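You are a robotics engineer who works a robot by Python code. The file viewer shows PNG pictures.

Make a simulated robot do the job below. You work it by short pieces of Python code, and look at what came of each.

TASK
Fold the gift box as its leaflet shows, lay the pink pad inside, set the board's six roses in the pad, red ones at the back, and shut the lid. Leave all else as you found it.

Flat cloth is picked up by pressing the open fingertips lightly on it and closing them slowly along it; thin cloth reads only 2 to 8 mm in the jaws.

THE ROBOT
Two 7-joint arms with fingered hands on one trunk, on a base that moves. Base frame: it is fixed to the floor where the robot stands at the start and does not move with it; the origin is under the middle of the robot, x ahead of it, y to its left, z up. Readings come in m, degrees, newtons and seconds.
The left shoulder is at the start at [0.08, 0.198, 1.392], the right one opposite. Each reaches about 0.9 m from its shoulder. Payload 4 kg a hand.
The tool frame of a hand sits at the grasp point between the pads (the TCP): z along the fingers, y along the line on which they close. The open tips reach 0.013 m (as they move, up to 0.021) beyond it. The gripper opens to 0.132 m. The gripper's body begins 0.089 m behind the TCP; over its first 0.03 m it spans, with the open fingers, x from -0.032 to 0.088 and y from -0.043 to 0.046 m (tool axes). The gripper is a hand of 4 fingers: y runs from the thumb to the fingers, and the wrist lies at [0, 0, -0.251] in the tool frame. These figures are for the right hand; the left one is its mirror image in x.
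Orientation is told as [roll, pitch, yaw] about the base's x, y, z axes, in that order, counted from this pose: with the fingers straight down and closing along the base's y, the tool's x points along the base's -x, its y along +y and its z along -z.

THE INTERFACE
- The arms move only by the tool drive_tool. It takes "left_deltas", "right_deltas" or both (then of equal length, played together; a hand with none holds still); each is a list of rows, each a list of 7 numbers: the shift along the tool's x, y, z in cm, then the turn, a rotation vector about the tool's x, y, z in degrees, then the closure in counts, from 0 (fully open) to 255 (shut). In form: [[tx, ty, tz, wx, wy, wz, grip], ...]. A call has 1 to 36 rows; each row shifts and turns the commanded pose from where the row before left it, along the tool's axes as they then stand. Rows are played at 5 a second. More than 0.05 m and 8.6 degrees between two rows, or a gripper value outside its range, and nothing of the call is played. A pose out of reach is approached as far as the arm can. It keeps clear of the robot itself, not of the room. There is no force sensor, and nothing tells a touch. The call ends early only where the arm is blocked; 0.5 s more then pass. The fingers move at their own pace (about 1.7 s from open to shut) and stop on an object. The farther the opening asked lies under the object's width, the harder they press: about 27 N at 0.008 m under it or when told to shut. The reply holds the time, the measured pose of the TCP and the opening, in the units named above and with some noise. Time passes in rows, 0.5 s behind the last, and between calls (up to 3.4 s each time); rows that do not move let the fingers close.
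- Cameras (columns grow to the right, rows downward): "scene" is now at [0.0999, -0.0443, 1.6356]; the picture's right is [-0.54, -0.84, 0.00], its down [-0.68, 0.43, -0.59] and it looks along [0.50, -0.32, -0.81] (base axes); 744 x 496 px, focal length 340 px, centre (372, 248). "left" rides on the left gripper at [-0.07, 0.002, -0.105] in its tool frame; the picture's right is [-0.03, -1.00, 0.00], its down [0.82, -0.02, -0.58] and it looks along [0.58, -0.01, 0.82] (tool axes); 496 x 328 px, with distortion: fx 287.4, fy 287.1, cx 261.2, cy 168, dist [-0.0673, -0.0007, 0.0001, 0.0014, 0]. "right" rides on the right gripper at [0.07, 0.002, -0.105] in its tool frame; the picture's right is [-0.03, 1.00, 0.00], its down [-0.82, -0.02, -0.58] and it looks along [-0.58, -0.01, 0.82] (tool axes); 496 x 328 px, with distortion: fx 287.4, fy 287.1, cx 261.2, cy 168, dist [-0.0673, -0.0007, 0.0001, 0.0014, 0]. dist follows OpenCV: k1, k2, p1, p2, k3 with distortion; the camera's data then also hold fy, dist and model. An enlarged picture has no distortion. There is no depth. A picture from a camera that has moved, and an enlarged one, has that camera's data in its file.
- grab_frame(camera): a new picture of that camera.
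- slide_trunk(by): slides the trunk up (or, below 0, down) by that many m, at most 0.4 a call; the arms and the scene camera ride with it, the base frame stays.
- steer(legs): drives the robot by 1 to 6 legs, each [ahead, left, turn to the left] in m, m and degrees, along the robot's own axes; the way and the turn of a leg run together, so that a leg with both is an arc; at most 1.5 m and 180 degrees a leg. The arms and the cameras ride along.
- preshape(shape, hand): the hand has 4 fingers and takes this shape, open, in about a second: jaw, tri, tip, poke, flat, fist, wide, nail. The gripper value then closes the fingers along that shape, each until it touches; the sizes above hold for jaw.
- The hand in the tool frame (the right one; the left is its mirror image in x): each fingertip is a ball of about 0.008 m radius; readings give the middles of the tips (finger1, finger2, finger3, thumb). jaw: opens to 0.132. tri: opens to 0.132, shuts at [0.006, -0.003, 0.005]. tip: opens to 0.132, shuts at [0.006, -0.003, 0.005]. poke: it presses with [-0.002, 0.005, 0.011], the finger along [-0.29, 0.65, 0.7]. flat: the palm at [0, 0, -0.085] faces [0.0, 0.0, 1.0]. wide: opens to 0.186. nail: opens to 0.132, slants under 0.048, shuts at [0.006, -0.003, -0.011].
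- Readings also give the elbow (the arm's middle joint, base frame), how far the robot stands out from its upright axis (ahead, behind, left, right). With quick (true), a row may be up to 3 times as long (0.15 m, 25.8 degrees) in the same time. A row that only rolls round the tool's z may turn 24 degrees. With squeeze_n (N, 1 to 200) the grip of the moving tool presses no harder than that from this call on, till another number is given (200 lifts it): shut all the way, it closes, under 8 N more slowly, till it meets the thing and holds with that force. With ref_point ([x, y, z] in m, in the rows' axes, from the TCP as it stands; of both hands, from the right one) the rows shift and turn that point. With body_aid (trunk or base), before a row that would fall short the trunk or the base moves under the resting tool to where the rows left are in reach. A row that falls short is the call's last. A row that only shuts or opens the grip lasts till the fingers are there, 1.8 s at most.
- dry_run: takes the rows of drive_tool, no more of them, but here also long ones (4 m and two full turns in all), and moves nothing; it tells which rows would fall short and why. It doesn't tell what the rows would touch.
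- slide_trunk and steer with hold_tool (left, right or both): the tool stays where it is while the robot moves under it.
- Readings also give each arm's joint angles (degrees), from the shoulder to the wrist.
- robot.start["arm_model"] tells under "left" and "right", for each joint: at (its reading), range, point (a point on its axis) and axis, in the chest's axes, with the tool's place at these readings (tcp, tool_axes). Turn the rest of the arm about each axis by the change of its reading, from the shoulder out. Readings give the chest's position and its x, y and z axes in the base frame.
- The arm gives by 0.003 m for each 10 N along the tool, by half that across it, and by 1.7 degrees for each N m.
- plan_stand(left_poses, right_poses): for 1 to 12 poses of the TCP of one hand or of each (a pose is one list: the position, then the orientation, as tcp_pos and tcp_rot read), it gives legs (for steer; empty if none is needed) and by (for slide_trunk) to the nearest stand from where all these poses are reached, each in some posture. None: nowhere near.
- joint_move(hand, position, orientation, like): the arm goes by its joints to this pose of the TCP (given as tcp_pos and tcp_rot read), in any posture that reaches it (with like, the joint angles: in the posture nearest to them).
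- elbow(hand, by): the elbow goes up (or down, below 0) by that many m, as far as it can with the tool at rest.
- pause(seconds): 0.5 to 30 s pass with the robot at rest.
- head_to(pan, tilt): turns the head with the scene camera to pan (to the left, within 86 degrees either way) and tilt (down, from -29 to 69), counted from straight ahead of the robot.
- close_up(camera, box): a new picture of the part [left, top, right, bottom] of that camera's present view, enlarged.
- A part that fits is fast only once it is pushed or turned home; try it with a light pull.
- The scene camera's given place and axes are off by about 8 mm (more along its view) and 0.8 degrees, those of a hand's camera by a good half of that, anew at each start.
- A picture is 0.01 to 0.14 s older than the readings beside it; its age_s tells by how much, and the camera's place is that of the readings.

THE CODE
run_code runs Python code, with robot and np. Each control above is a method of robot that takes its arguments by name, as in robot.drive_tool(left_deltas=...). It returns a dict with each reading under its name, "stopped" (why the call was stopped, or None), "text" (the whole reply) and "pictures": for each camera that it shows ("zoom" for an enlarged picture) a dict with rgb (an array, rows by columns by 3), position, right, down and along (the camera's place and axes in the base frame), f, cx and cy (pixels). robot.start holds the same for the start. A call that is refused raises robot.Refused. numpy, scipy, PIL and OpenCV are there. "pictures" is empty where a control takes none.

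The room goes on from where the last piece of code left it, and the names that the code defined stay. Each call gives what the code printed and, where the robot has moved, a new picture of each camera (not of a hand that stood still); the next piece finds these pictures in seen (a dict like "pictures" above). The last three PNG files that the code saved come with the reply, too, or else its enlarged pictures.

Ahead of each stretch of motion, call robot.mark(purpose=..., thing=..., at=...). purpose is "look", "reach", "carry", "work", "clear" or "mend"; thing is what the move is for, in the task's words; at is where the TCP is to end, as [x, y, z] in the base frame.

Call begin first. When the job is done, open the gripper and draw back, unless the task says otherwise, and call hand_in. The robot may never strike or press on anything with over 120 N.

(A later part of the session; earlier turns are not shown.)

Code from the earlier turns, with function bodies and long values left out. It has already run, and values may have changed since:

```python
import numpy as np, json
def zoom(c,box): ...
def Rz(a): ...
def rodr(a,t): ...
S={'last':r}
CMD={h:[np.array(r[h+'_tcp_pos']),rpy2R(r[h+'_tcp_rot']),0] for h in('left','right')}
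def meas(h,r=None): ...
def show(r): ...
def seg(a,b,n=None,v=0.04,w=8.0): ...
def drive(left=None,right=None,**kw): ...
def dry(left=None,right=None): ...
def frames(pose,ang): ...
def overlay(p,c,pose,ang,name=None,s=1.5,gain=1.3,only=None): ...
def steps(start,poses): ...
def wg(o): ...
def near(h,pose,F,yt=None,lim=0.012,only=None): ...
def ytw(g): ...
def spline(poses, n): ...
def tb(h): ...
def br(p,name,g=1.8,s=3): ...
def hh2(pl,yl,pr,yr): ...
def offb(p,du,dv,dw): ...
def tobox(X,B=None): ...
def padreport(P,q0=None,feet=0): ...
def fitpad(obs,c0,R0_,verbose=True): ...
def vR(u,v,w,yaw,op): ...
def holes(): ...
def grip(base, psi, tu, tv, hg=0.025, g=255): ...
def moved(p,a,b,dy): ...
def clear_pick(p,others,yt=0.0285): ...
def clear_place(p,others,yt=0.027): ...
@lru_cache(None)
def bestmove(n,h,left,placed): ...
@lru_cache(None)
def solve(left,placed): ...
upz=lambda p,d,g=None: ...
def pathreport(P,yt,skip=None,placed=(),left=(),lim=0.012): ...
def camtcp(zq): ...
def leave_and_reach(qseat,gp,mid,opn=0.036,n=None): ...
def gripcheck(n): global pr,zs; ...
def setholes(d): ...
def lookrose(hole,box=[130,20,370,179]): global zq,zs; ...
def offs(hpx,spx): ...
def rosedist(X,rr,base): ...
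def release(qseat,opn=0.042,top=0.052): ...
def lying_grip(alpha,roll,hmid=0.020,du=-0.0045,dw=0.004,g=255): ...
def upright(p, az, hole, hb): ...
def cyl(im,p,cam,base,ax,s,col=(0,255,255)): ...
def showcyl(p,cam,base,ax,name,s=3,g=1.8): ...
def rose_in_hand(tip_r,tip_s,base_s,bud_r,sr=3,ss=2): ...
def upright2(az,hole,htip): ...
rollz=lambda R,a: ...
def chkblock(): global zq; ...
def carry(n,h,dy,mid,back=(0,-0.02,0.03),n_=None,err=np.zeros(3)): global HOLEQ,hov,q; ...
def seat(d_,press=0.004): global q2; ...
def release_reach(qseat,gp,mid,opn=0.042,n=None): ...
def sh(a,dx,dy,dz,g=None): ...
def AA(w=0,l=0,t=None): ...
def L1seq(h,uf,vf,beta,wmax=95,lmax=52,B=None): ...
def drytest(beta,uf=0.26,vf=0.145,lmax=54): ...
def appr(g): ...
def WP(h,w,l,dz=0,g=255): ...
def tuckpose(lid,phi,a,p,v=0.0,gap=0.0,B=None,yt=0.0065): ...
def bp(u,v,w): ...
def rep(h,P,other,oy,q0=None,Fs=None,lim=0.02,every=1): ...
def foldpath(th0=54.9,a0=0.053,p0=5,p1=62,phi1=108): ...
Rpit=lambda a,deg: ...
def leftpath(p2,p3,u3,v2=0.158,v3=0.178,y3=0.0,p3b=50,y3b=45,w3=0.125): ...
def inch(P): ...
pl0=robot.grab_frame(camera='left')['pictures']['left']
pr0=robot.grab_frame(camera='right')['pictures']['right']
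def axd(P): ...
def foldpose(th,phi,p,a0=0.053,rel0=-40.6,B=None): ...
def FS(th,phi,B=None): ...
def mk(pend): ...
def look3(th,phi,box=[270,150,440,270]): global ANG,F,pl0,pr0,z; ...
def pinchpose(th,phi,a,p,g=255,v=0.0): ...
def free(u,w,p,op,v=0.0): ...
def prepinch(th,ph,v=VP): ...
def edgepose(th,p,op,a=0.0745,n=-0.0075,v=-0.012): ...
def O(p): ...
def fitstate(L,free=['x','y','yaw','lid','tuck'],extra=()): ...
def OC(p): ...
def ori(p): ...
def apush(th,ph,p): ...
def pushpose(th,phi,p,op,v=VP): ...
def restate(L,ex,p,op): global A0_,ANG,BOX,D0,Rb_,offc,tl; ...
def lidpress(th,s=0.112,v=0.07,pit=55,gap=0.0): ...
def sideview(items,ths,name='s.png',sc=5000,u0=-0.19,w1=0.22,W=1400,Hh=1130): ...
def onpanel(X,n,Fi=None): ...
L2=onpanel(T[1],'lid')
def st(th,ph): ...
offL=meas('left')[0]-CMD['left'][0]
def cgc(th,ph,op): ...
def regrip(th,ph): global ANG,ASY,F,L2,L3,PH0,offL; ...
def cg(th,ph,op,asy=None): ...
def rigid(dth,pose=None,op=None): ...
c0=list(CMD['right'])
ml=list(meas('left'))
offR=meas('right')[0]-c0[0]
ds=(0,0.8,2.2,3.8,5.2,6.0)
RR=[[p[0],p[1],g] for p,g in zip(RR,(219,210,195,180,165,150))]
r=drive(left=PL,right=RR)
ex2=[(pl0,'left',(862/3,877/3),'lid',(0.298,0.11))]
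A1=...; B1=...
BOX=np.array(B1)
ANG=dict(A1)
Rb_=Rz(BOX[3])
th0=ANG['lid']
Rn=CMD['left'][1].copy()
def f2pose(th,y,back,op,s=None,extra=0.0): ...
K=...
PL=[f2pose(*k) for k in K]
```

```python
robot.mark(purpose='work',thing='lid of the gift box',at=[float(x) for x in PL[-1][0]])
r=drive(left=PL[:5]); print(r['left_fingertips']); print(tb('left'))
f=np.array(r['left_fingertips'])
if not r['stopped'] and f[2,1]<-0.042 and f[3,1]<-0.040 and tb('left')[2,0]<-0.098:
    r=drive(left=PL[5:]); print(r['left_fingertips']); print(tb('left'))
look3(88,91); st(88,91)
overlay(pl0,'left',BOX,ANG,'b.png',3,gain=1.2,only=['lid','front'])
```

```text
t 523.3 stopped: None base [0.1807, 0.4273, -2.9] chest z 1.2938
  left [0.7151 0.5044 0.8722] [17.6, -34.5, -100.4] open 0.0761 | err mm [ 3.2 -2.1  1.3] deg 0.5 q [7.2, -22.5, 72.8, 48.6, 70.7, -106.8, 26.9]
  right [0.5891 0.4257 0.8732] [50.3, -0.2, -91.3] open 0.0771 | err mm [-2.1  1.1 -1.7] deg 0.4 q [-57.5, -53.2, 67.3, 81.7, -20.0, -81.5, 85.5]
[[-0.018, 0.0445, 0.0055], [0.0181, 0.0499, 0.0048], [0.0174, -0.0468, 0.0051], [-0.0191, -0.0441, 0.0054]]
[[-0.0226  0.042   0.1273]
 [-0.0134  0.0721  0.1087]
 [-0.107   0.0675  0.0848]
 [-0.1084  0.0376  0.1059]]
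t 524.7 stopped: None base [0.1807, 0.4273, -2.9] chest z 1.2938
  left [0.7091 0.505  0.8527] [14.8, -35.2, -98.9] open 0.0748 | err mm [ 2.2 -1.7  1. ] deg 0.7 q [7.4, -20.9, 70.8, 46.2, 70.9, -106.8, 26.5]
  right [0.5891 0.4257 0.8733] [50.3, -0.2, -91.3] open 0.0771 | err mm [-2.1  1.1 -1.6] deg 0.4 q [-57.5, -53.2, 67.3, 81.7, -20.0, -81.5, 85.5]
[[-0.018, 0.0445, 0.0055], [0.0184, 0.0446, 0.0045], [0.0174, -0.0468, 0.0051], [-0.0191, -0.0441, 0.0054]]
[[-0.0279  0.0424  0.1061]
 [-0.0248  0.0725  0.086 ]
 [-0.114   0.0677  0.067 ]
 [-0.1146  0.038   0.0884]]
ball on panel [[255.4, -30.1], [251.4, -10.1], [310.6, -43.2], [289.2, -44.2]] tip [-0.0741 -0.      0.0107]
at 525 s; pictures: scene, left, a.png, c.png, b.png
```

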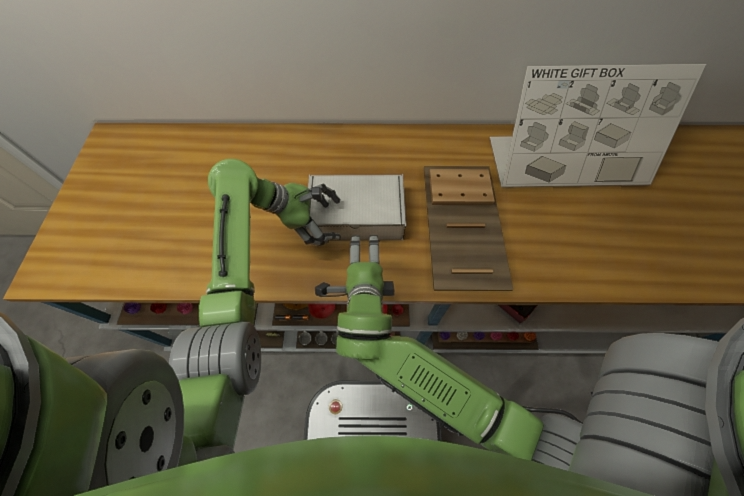

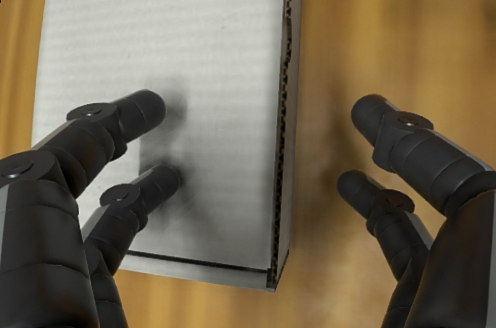

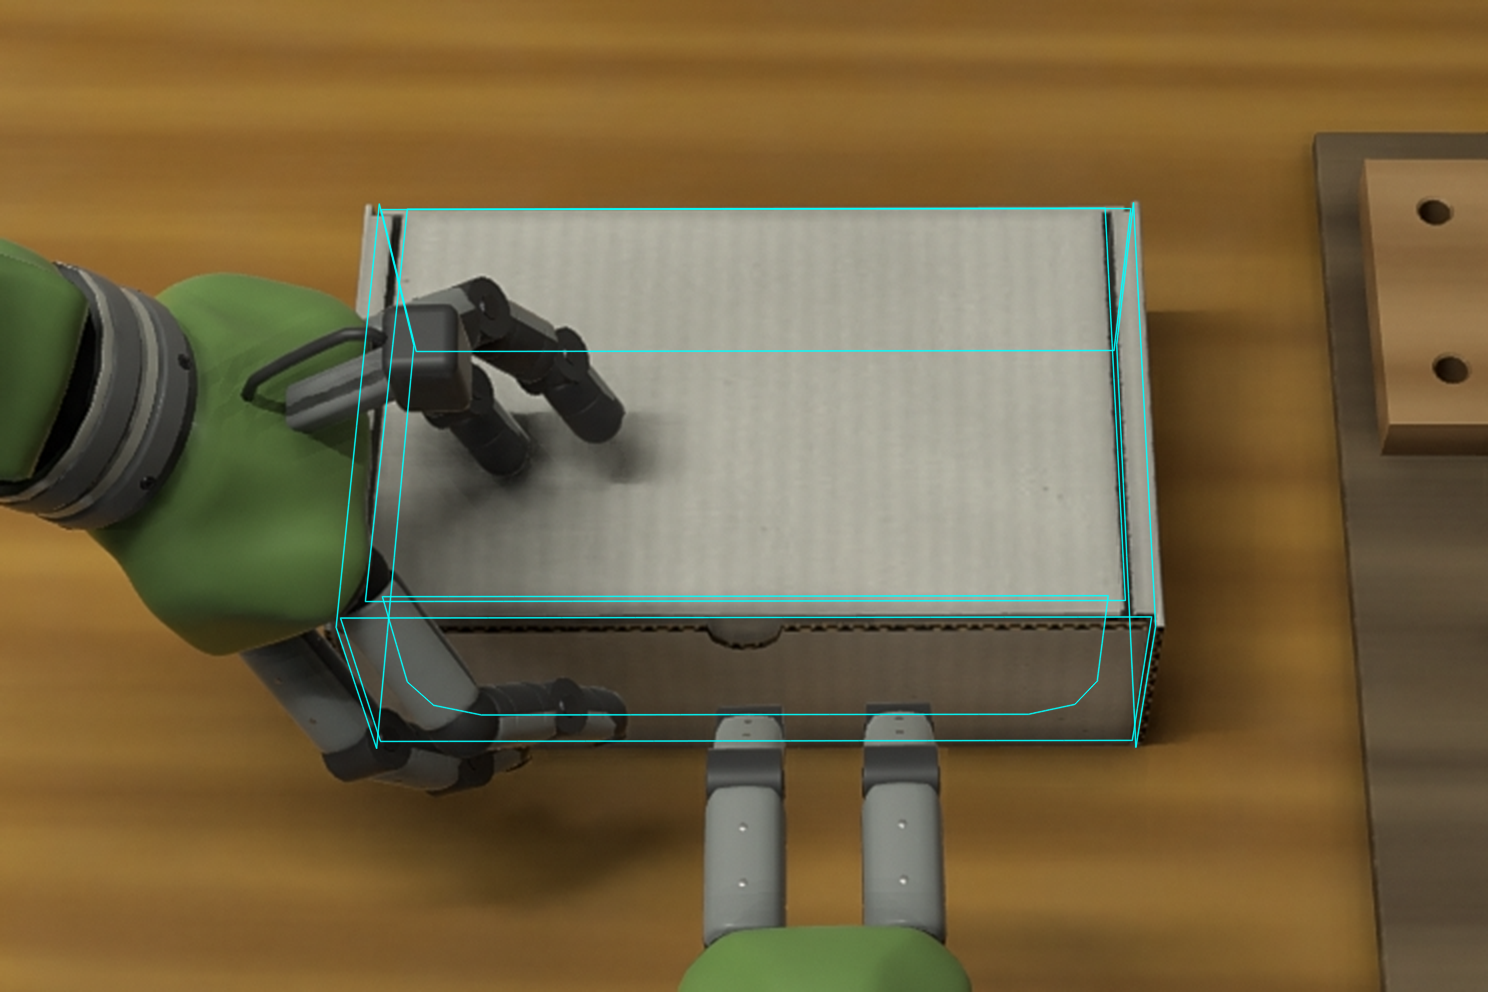

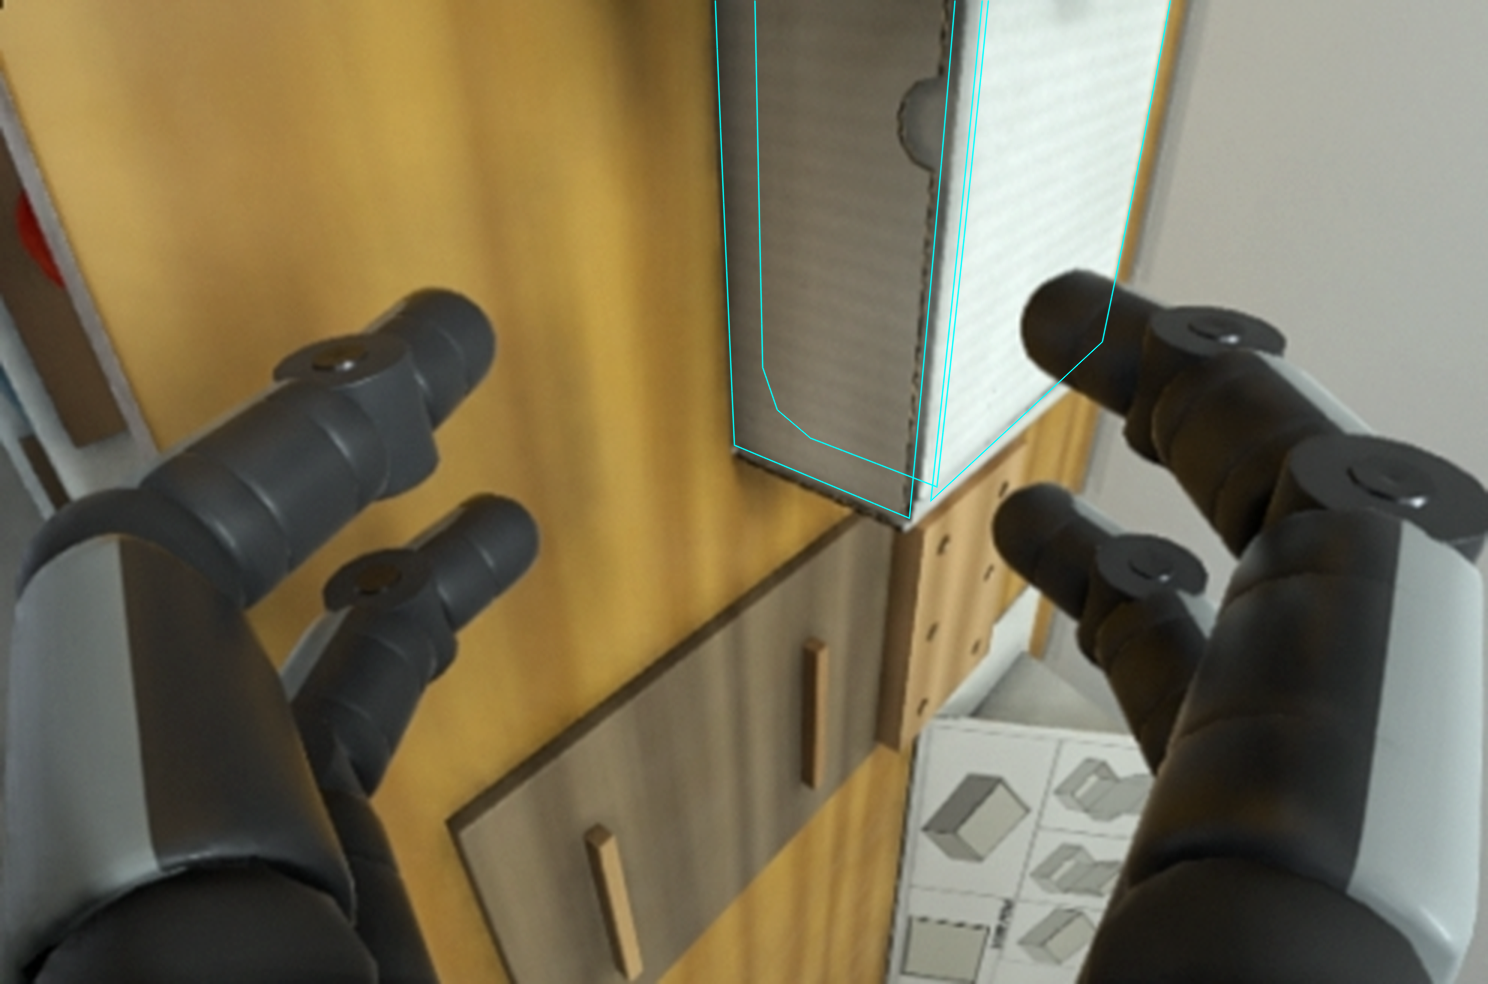

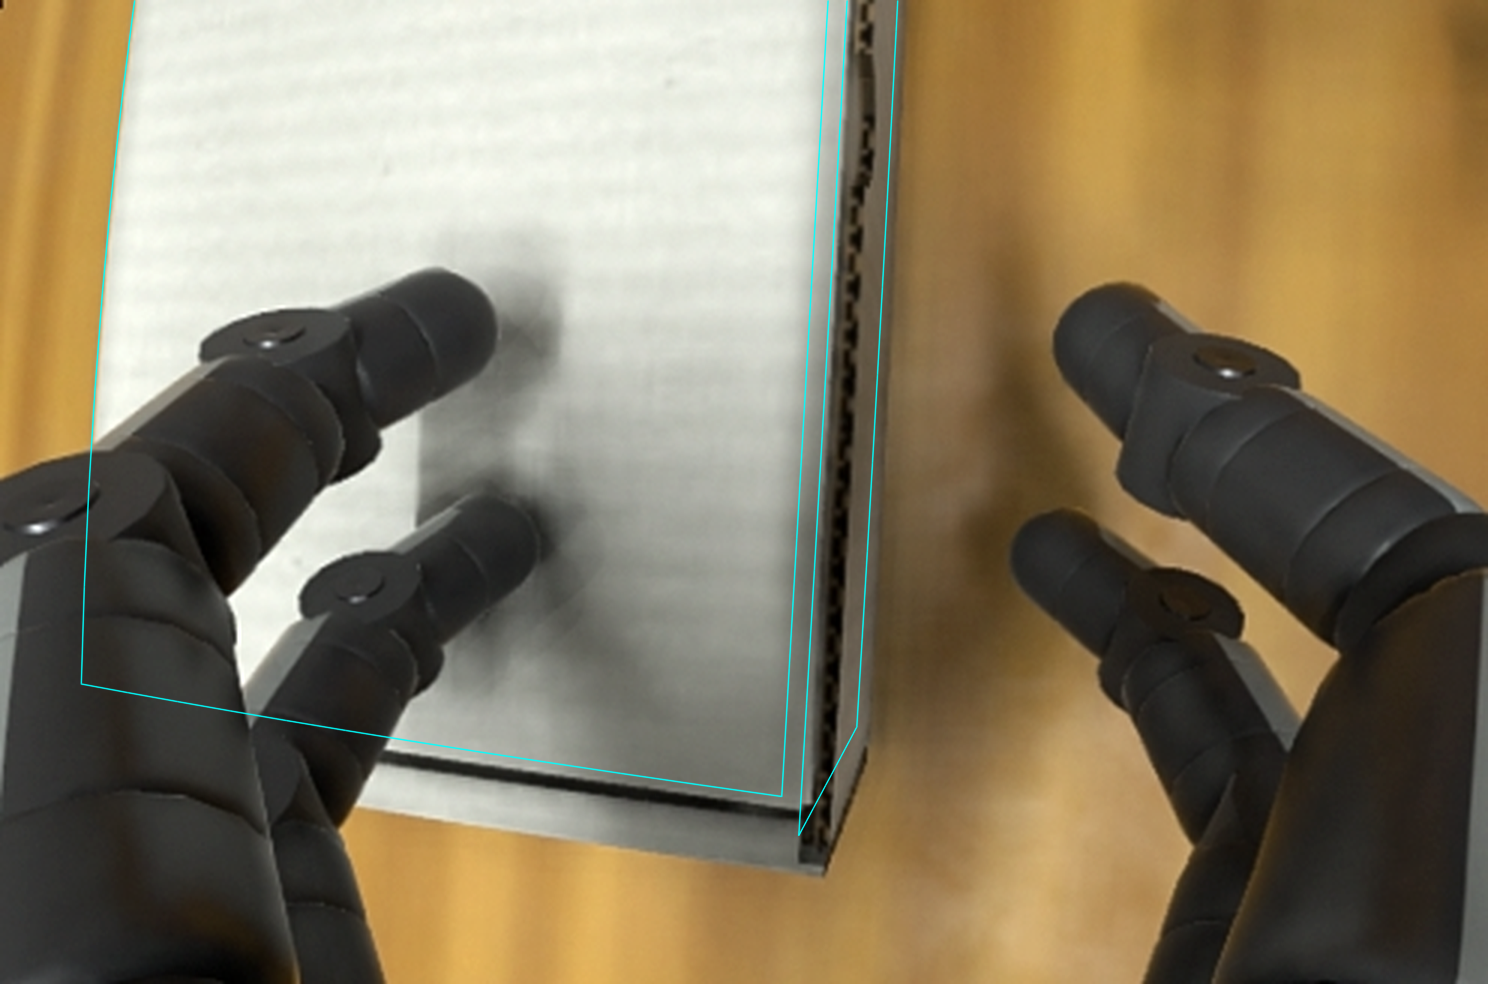

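```python
zr=zoom('right',[270,120,360,190]); br(zr,'c.png',1.1,2)
zl=zoom('left',[190,230,310,310]); br(zl,'b.png',1.4,2)
zs=zoom('scene',[365,205,420,245]); br(zs,'a.png',1.1,2)
```

```text
at 525 s; pictures: c.png, b.png, a.png
```

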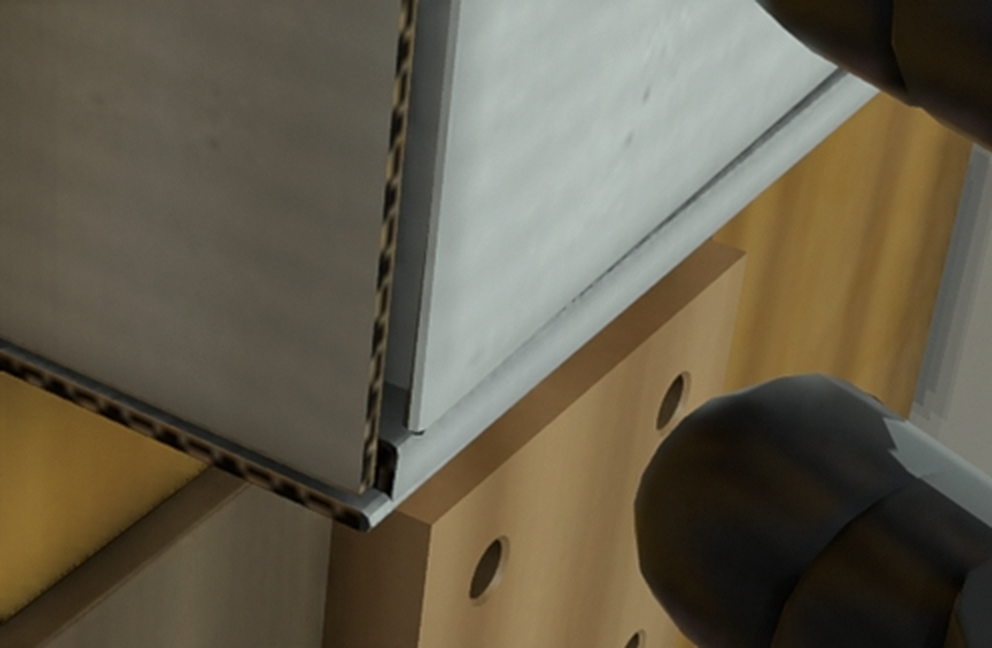

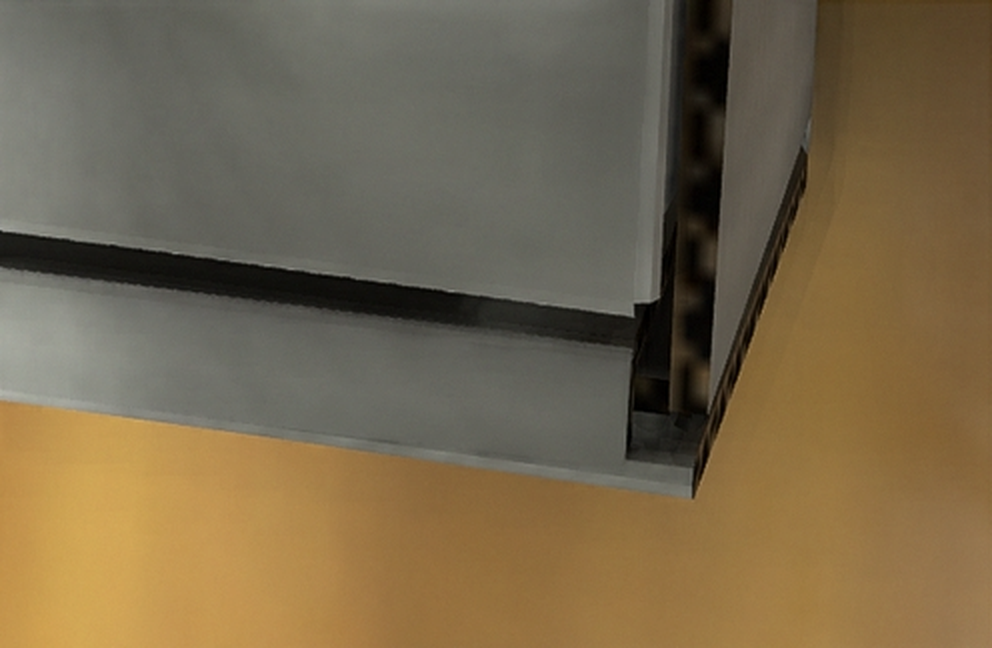

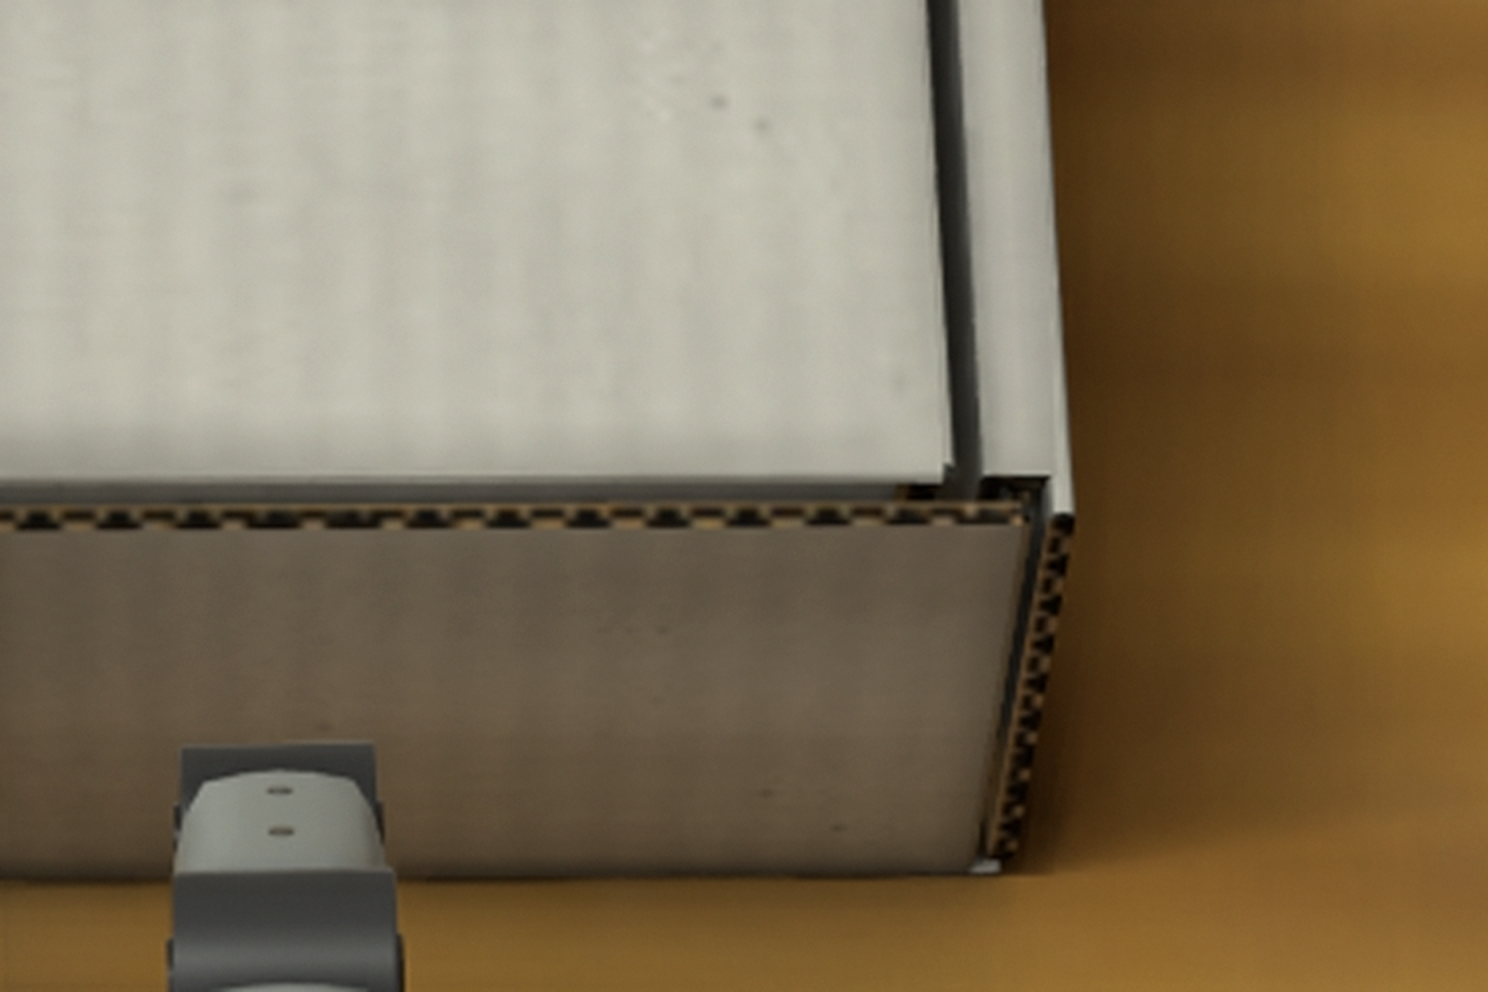

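```python
c0=list(CMD['left']); rows=[upz(c0,-0.002),upz(c0,-0.0035),upz(c0,-0.0035)]
robot.mark(purpose='work',thing='lid of the gift box',at=[float(x) for x in rows[-1][0]])
r=drive(left=rows); print(r['left_fingertips']); print(tb('left'))
zr=zoom('right',[270,120,360,190]); br(zr,'c.png',1.1,2)
zl=zoom('left',[190,230,310,310]); br(zl,'b.png',1.4,2)
zs=zoom('scene',[365,205,420,245]); br(zs,'a.png',1.1,2)
```

```text
t 525.8 stopped: None base [0.1807, 0.4273, -2.9] chest z 1.2938
  left [0.71   0.5051 0.8483] [14.5, -35.1, -98.7] open 0.0744 | err mm [ 3.1 -1.6  0.1] deg 0.4 q [7.3, -20.7, 70.2, 46.0, 70.5, -106.3, 26.2]
  right [0.5891 0.4259 0.8733] [50.3, -0.3, -91.3] open 0.0771 | err mm [-2.1  1.3 -1.6] deg 0.4 q [-57.5, -53.2, 67.3, 81.7, -20.0, -81.5, 85.5]
[[-0.018, 0.0445, 0.0055], [0.018, 0.0437, 0.0047], [0.0174, -0.0468, 0.0051], [-0.0191, -0.0441, 0.0054]]
[[-0.027   0.0425  0.1015]
 [-0.0248  0.0722  0.0813]
 [-0.1132  0.0679  0.0628]
 [-0.1137  0.0381  0.0841]]
at 526 s; pictures: scene, left, c.png, b.png, a.png
```

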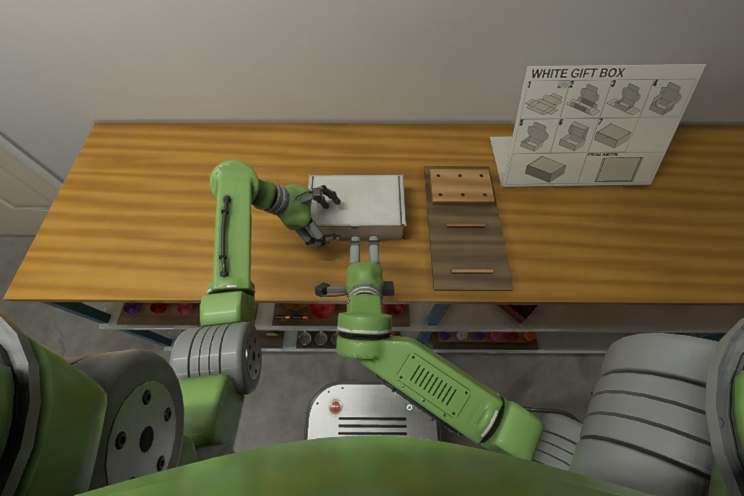

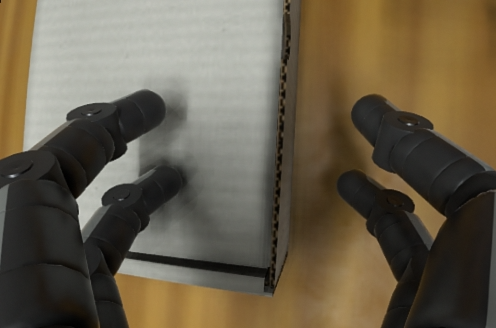

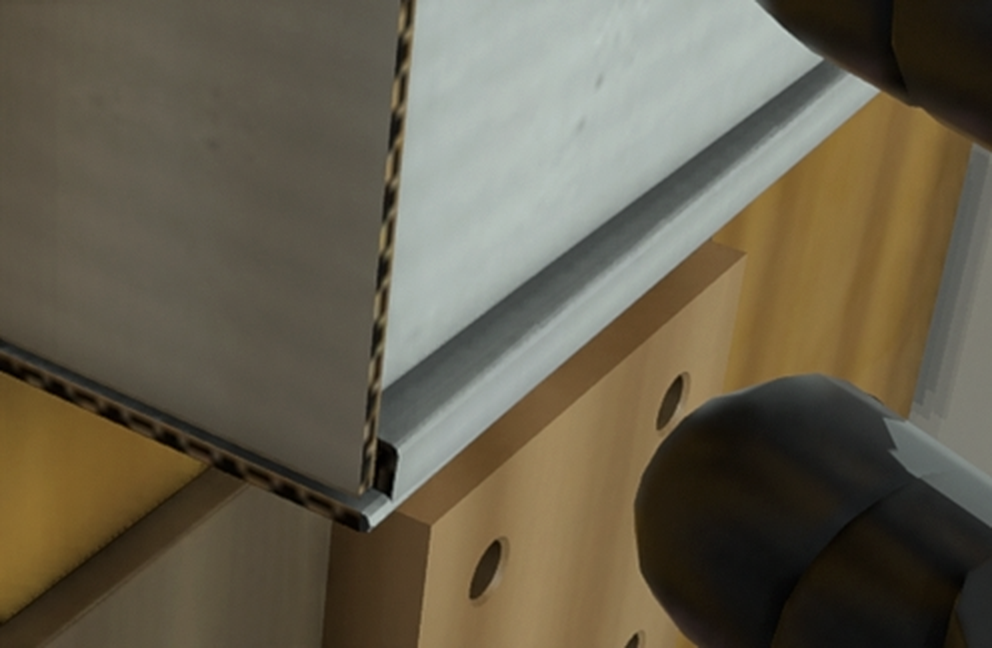

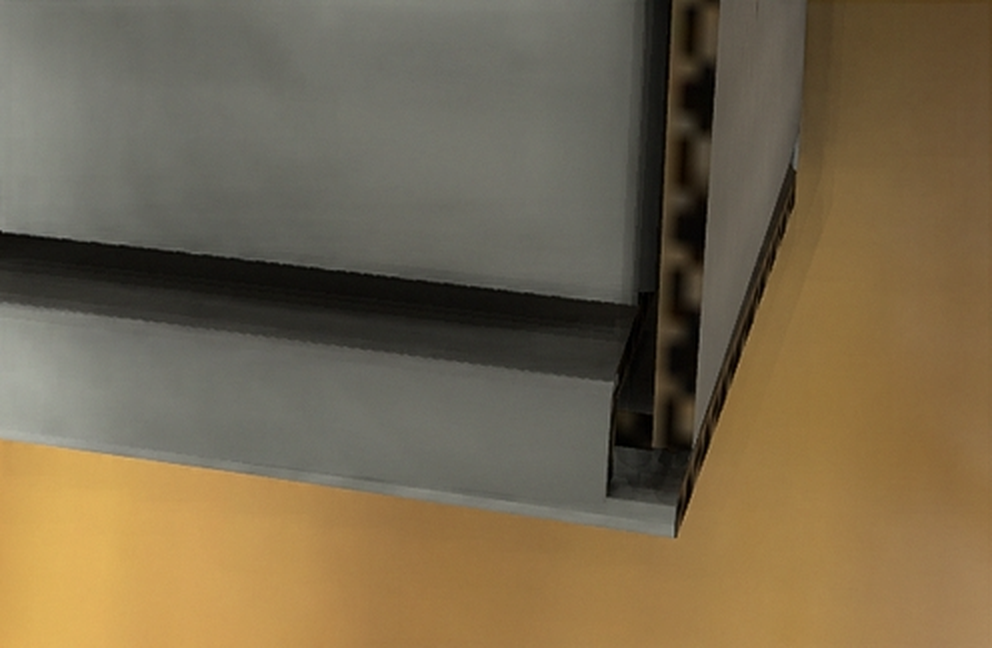

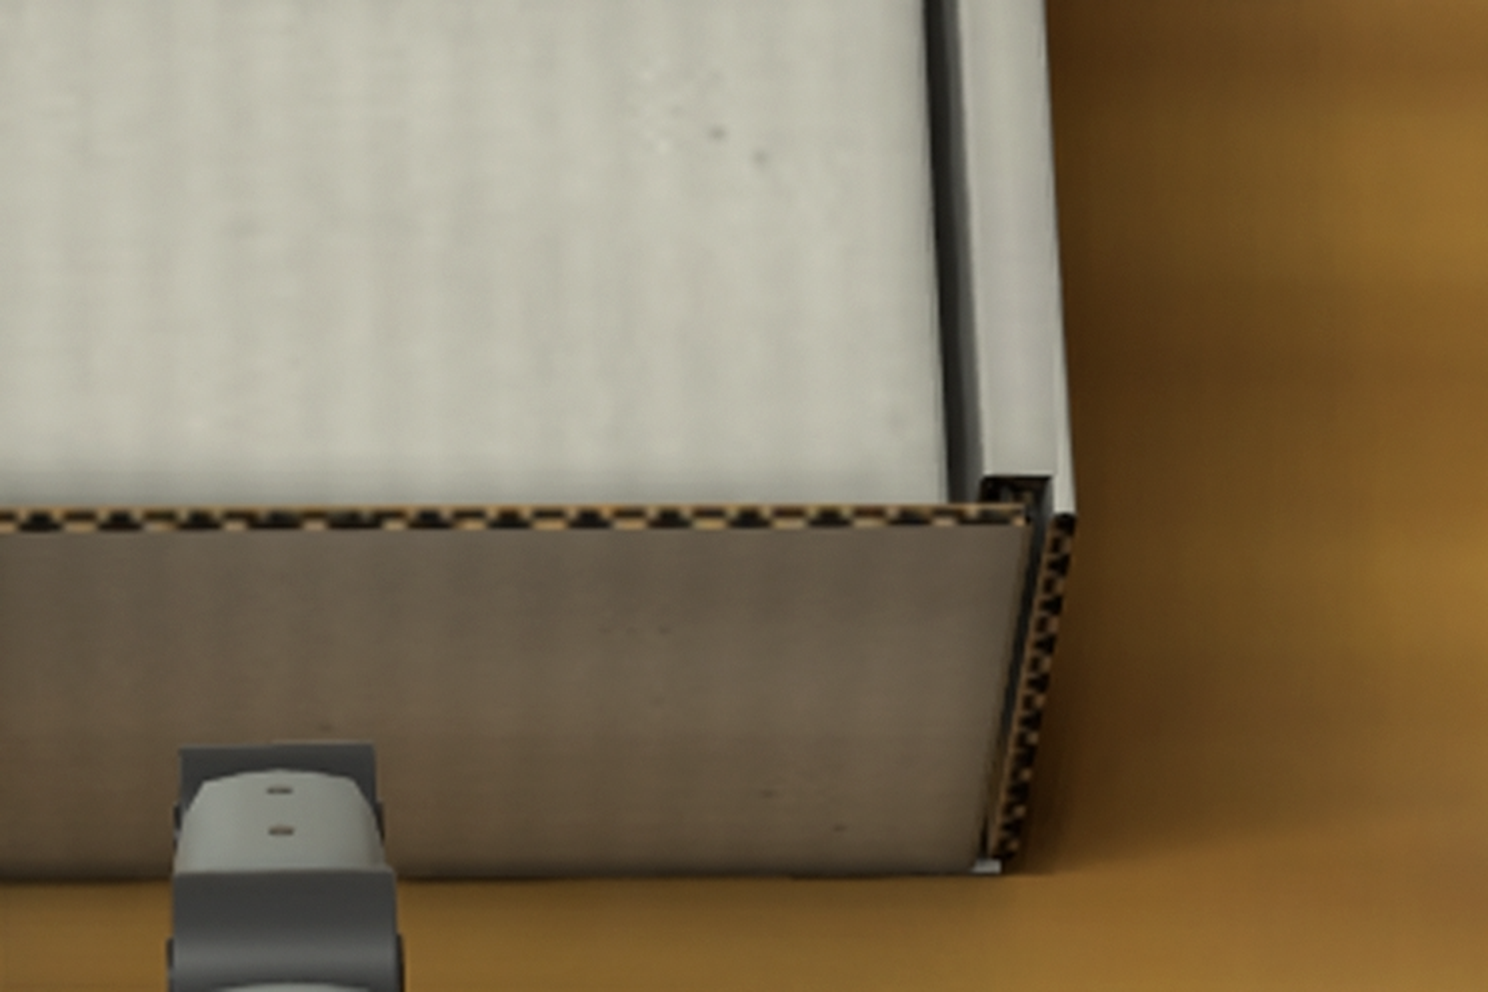

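```python
c0=list(CMD['left']); r0_=list(CMD['right'])
kl=[c0,offb(c0,0,0.001,0.012),offb(c0,0,0.02,0.055),offb(c0,0.005,0.085,0.125)]
kl[1][2]=c0[2]; kl[2][2]=wg(0.11); kl[3][2]=0
PL=[kl[1]]+spline(kl[1:],7)
kr=[r0_,offb(r0_,-0.005,-0.05,0.07)]; kr[1][2]=0
RR=seg(kr[0],kr[1],n=len(PL))
Fc=FS(90,90)
o=rep('left',PL,RR[-1],0.101,Fs=[Fc]*len(PL),lim=0.012); o=rep('right',RR,PL[0],0.05,Fs=[Fc]*len(PL),lim=0.02,every=3)
print([hh2(a,ytw(a[2]),b,ytw(b[2]))[0] for a,b in zip(PL,RR)])
d=dry(left=PL,right=RR)
```

```text
0 [-0.073  0.061  0.098] [   7  -21   72   46   71 -108   28] e0.0 g0.05 {'lid': 10} hh 0.106 wr [0.67 0.66 1.06]
1 [-0.073  0.068  0.118] [   8  -22   75   46   73 -112   30] e0.0 g0.05 {} hh 0.108 wr [0.67 0.66 1.08]
2 [-0.073  0.077  0.136] [  10  -22   78   45   75 -115   33] e0.0 g0.06 {} hh 0.115 wr [0.67 0.67 1.1 ]
3 [-0.073  0.087  0.153] [  11  -22   80   45   77 -119   34] e0.0 g0.07 {} hh 0.125 wr [0.67 0.68 1.11]
4 [-0.072  0.099  0.169] [  13  -21   83   43   80 -122   36] e0.0 g0.08 {} hh 0.139 wr [0.67 0.69 1.13]
5 [-0.071  0.113  0.184] [  15  -20   85   42   82 -126   38] e0.0 g0.09 {} hh 0.143 wr [0.67 0.71 1.15]
6 [-0.07   0.128  0.198] [  17  -19   86   39   85 -129   39] e0.0 g0.09 {} hh 0.145 wr [0.67 0.72 1.16]
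7 [-0.068  0.145  0.211] [  19  -17   88   37   87 -132   40] e0.0 g0.09 {} hh 0.150 wr [0.68 0.74 1.17]
0 [-0.186 -0.033  0.122] [-55 -55  68  84 -18 -81  83] e0.0 g-0.67 {} hh 0.066 wr [0.4  0.42 1.05]
3 [-0.188 -0.052  0.148] [-53 -60  71  90 -16 -82  79] e0.0 g-0.69 {} hh 0.079 wr [0.4  0.4  1.07]
6 [-0.189 -0.071  0.174] [-50 -65  73  95 -14 -83  75] e0.0 g-0.70 {} hh 0.096 wr [0.39 0.39 1.1 ]
7 [-0.19  -0.077  0.183] [-50 -65  72  98 -13 -84  74] e0.0 g-0.69 {} hh 0.106 wr [0.39 0.38 1.11]
[0.0664, 0.0735, 0.0843, 0.0972, 0.1149, 0.1289, 0.1374, 0.1505]
every row is in reach
left fingertips at the last pose, as now bent (base frame): [[0.761, 0.572, 0.987], [0.764, 0.602, 0.967], [0.676, 0.602, 0.949], [0.673, 0.572, 0.97]]
right fingertips at the last pose, as now bent (base frame): [[0.616, 0.393, 0.975], [0.615, 0.357, 0.975], [0.556, 0.358, 0.904], [0.558, 0.394, 0.904]]
at 526 s; pictures: scene
```

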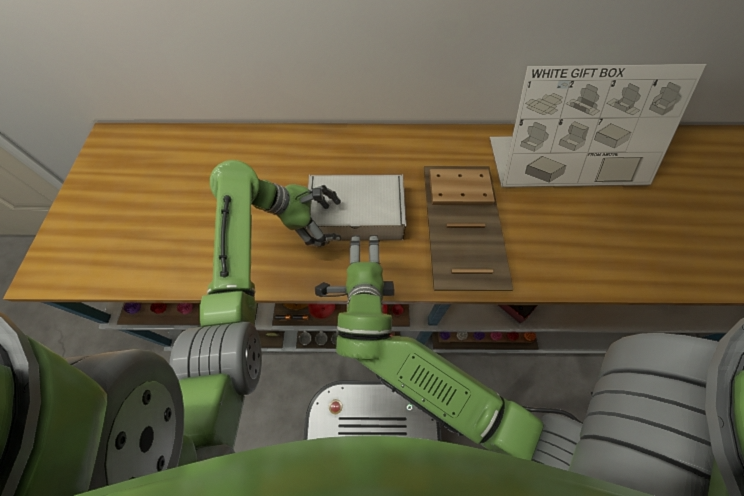

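```python
kl[2]=offb(c0,0.005,0.02,0.055); kl[2][1]=rodr(Rb_[:,1],np.radians(4))@c0[1]; kl[2][2]=wg(0.11)
kl[3]=offb(c0,0.02,0.08,0.12); kl[3][1]=rodr(Rb_[:,1],np.radians(11))@c0[1]; kl[3][2]=0
PL=[kl[1]]+spline(kl[1:],7)
o=rep('left',PL,RR[-1],0.101,Fs=[Fc]*len(PL),lim=0.012)
d=dry(left=PL,right=RR)
robot.mark(purpose='clear',thing='lid of the gift box',at=[float(x) for x in PL[-1][0]])
r=drive(left=PL[:2])
zr=zoom('right',[270,120,360,190]); br(zr,'c.png',1.1,2)
zs=zoom('scene',[365,205,420,245]); br(zs,'a.png',1.1,2)
```

```text
0 [-0.073  0.061  0.098] [   7  -21   72   46   71 -108   28] e0.0 g0.05 {'lid': 10} hh 0.106 wr [0.67 0.66 1.06]
1 [-0.071  0.068  0.117] [   8  -20   75   44   74 -113   32] e0.0 g0.05 {} hh 0.109 wr [0.68 0.66 1.08]
2 [-0.069  0.076  0.135] [   9  -18   77   41   76 -118   36] e0.0 g0.05 {} hh 0.117 wr [0.68 0.67 1.1 ]
3 [-0.067  0.086  0.151] [  10  -16   79   38   79 -122   39] e0.0 g0.05 {} hh 0.129 wr [0.69 0.68 1.12]
4 [-0.064  0.097  0.166] [  12  -13   81   34   81 -126   42] e0.0 g0.04 {} hh 0.143 wr [0.7  0.69 1.13]
5 [-0.061  0.11   0.18 ] [  13  -10   82   30   84 -131   45] e0.0 g0.04 {} hh 0.147 wr [0.71 0.7  1.15]
6 [-0.057  0.124  0.194] [  14   -6   83   26   87 -135   47] e0.0 g0.02 {} hh 0.148 wr [0.72 0.72 1.16]
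7 [-0.053  0.14   0.206] [  16   -1   83   21   89 -138   49] e0.0 g0.00 {} hh 0.154 wr [0.73 0.73 1.17]
every row is in reach
left fingertips at the last pose, as now bent (base frame): [[0.778, 0.566, 0.973], [0.777, 0.596, 0.953], [0.687, 0.597, 0.952], [0.688, 0.567, 0.973]]
right fingertips at the last pose, as now bent (base frame): [[0.616, 0.393, 0.975], [0.615, 0.357, 0.975], [0.556, 0.358, 0.904], [0.558, 0.394, 0.904]]
t 526.7 stopped: None base [0.1807, 0.4273, -2.9] chest z 1.2938
  left [0.7095 0.5128 0.8768] [11.9, -34.9, -97.2] open 0.0869 | err mm [ 0.4 -1.7 -2.1] deg 0.3 q [8.2, -20.2, 74.9, 44.1, 73.4, -112.8, 31.8]
  right [0.5892 0.4258 0.8732] [50.3, -0.3, -91.3] open 0.0771 | err mm [-2.   1.2 -1.7] deg 0.4 q [-57.5, -53.2, 67.3, 81.7, -20.0, -81.5, 85.5]
at 527 s; pictures: scene, left, c.png, a.png
```

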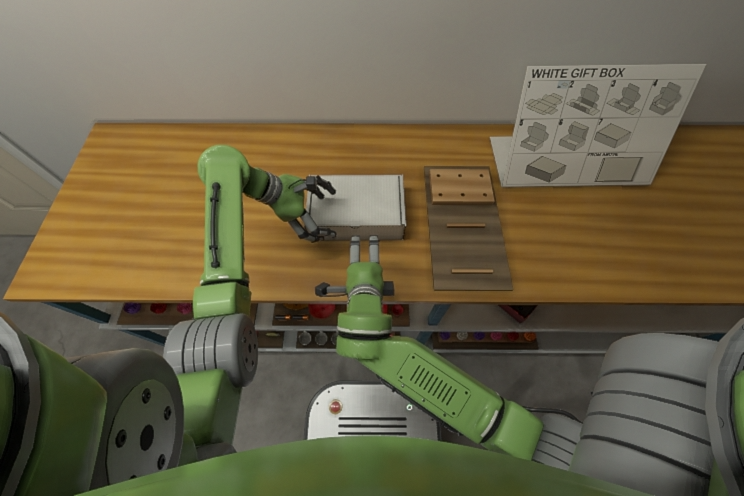

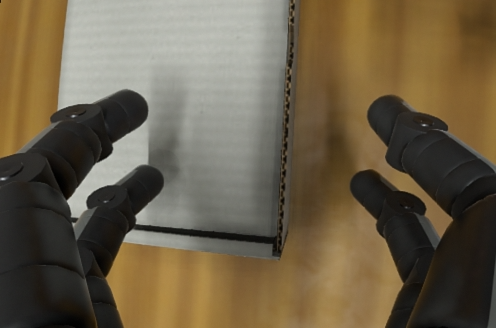

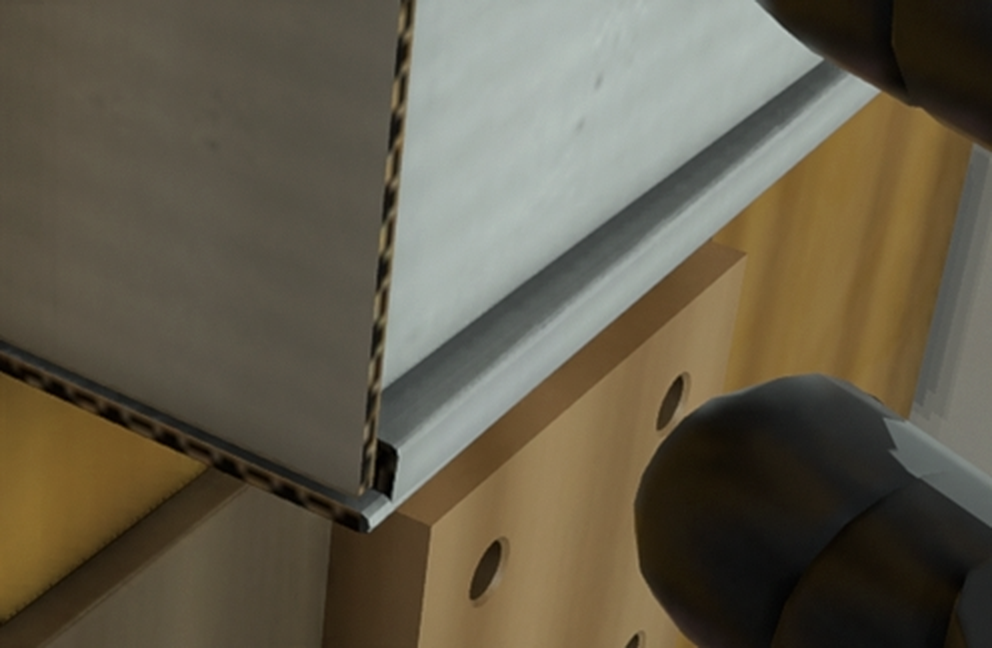

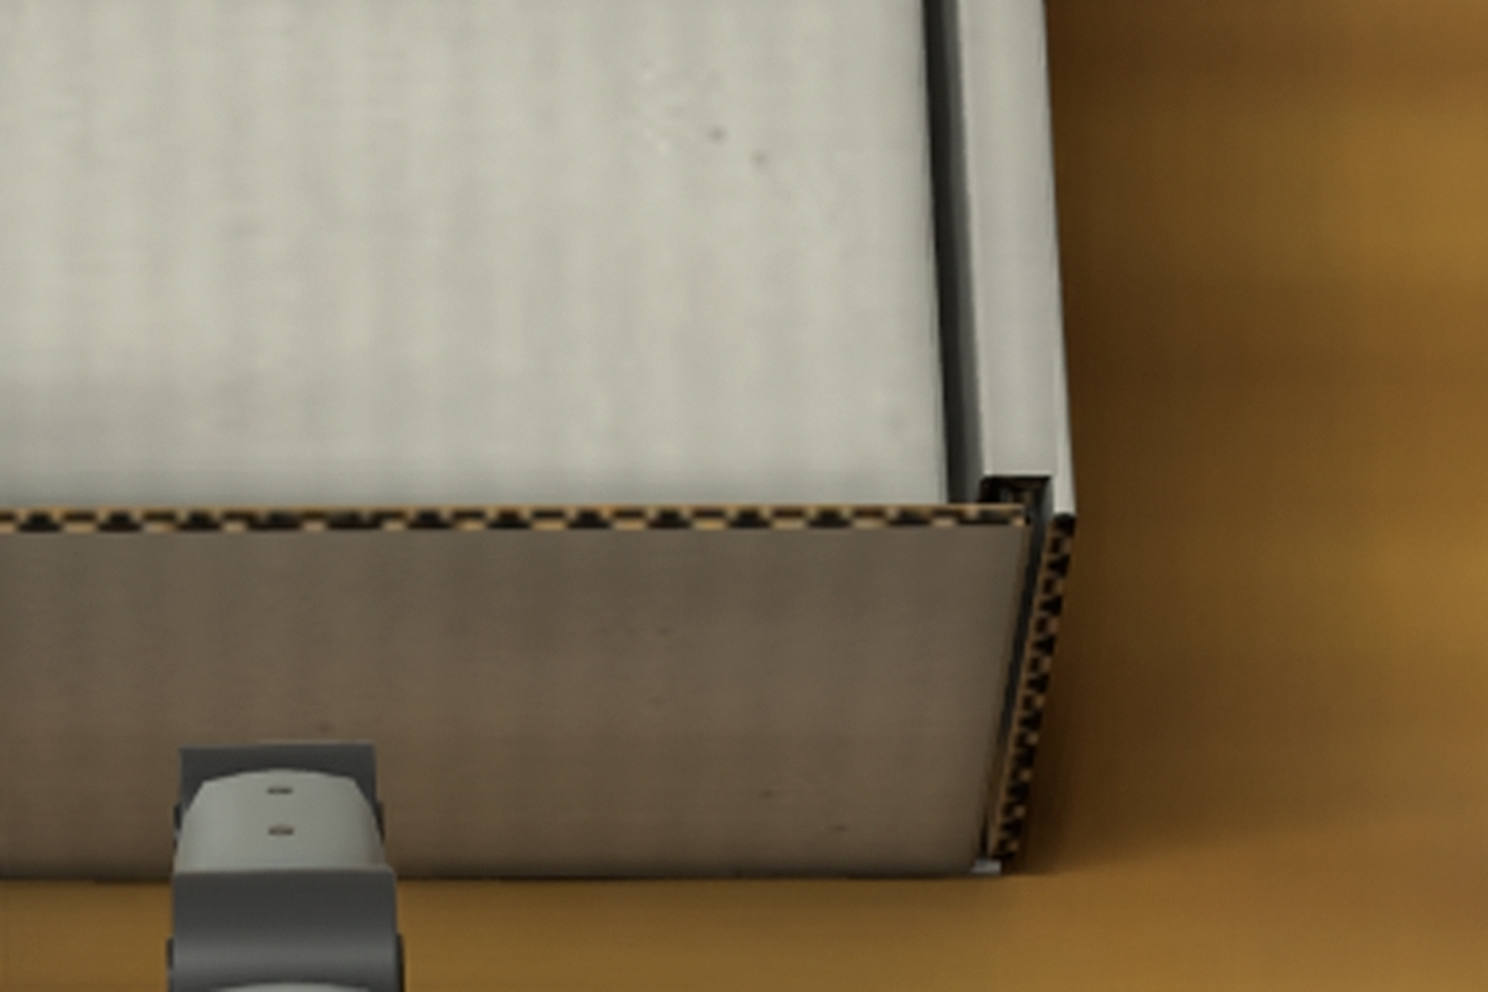

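```python
RR=seg(kr[0],kr[1],n=len(PL)-2)
robot.mark(purpose='clear',thing='gift box',at=[float(x) for x in PL[-1][0]])
r=drive(left=PL[2:],right=RR)
r=robot.pause(seconds=4); show(r)
z=zoom('scene',[270,150,440,270]); br(z,'a.png',1.0,2)
z2=zoom('scene',[400,50,720,300]); br(z2,'b.png',1.0,2)
pr0=robot.grab_frame(camera='right')['pictures']['right']; br(pr0,'c.png',1.1,2)
```

```text
t 528.4 stopped: None base [0.1807, 0.4273, -2.9] chest z 1.2925
  left [0.7326 0.5831 0.9682] [0.9, -35.6, -90.9] open 0.1388 | err mm [ 2.2 -2.6 -0. ] deg 0.3 q [16.0, -1.5, 83.8, 20.9, 89.2, -138.0, 48.7]
  right [0.5823 0.376  0.9436] [50.2, -0.2, -91.2] open 0.1328 | err mm [-1.6  1.1 -1.3] deg 0.3 q [-51.1, -66.6, 73.0, 98.0, -13.9, -84.4, 75.5]
t 532.5 stopped: None base [0.1807, 0.4273, -2.9] chest z 1.2925
  left [0.733  0.5836 0.9664] [0.9, -35.6, -91.0] open 0.185 | err mm [ 2.6 -2.1 -1.8] deg 0.4 q [16.0, -1.5, 83.6, 20.9, 89.0, -137.9, 48.5]
  right [0.5823 0.3759 0.9433] [50.3, -0.3, -91.3] open 0.1854 | err mm [-1.6  1.  -1.6] deg 0.4 q [-51.2, -66.5, 73.0, 97.9, -14.1, -84.4, 75.6]
at 532 s; pictures: scene, right, left, a.png, b.png, c.png
```

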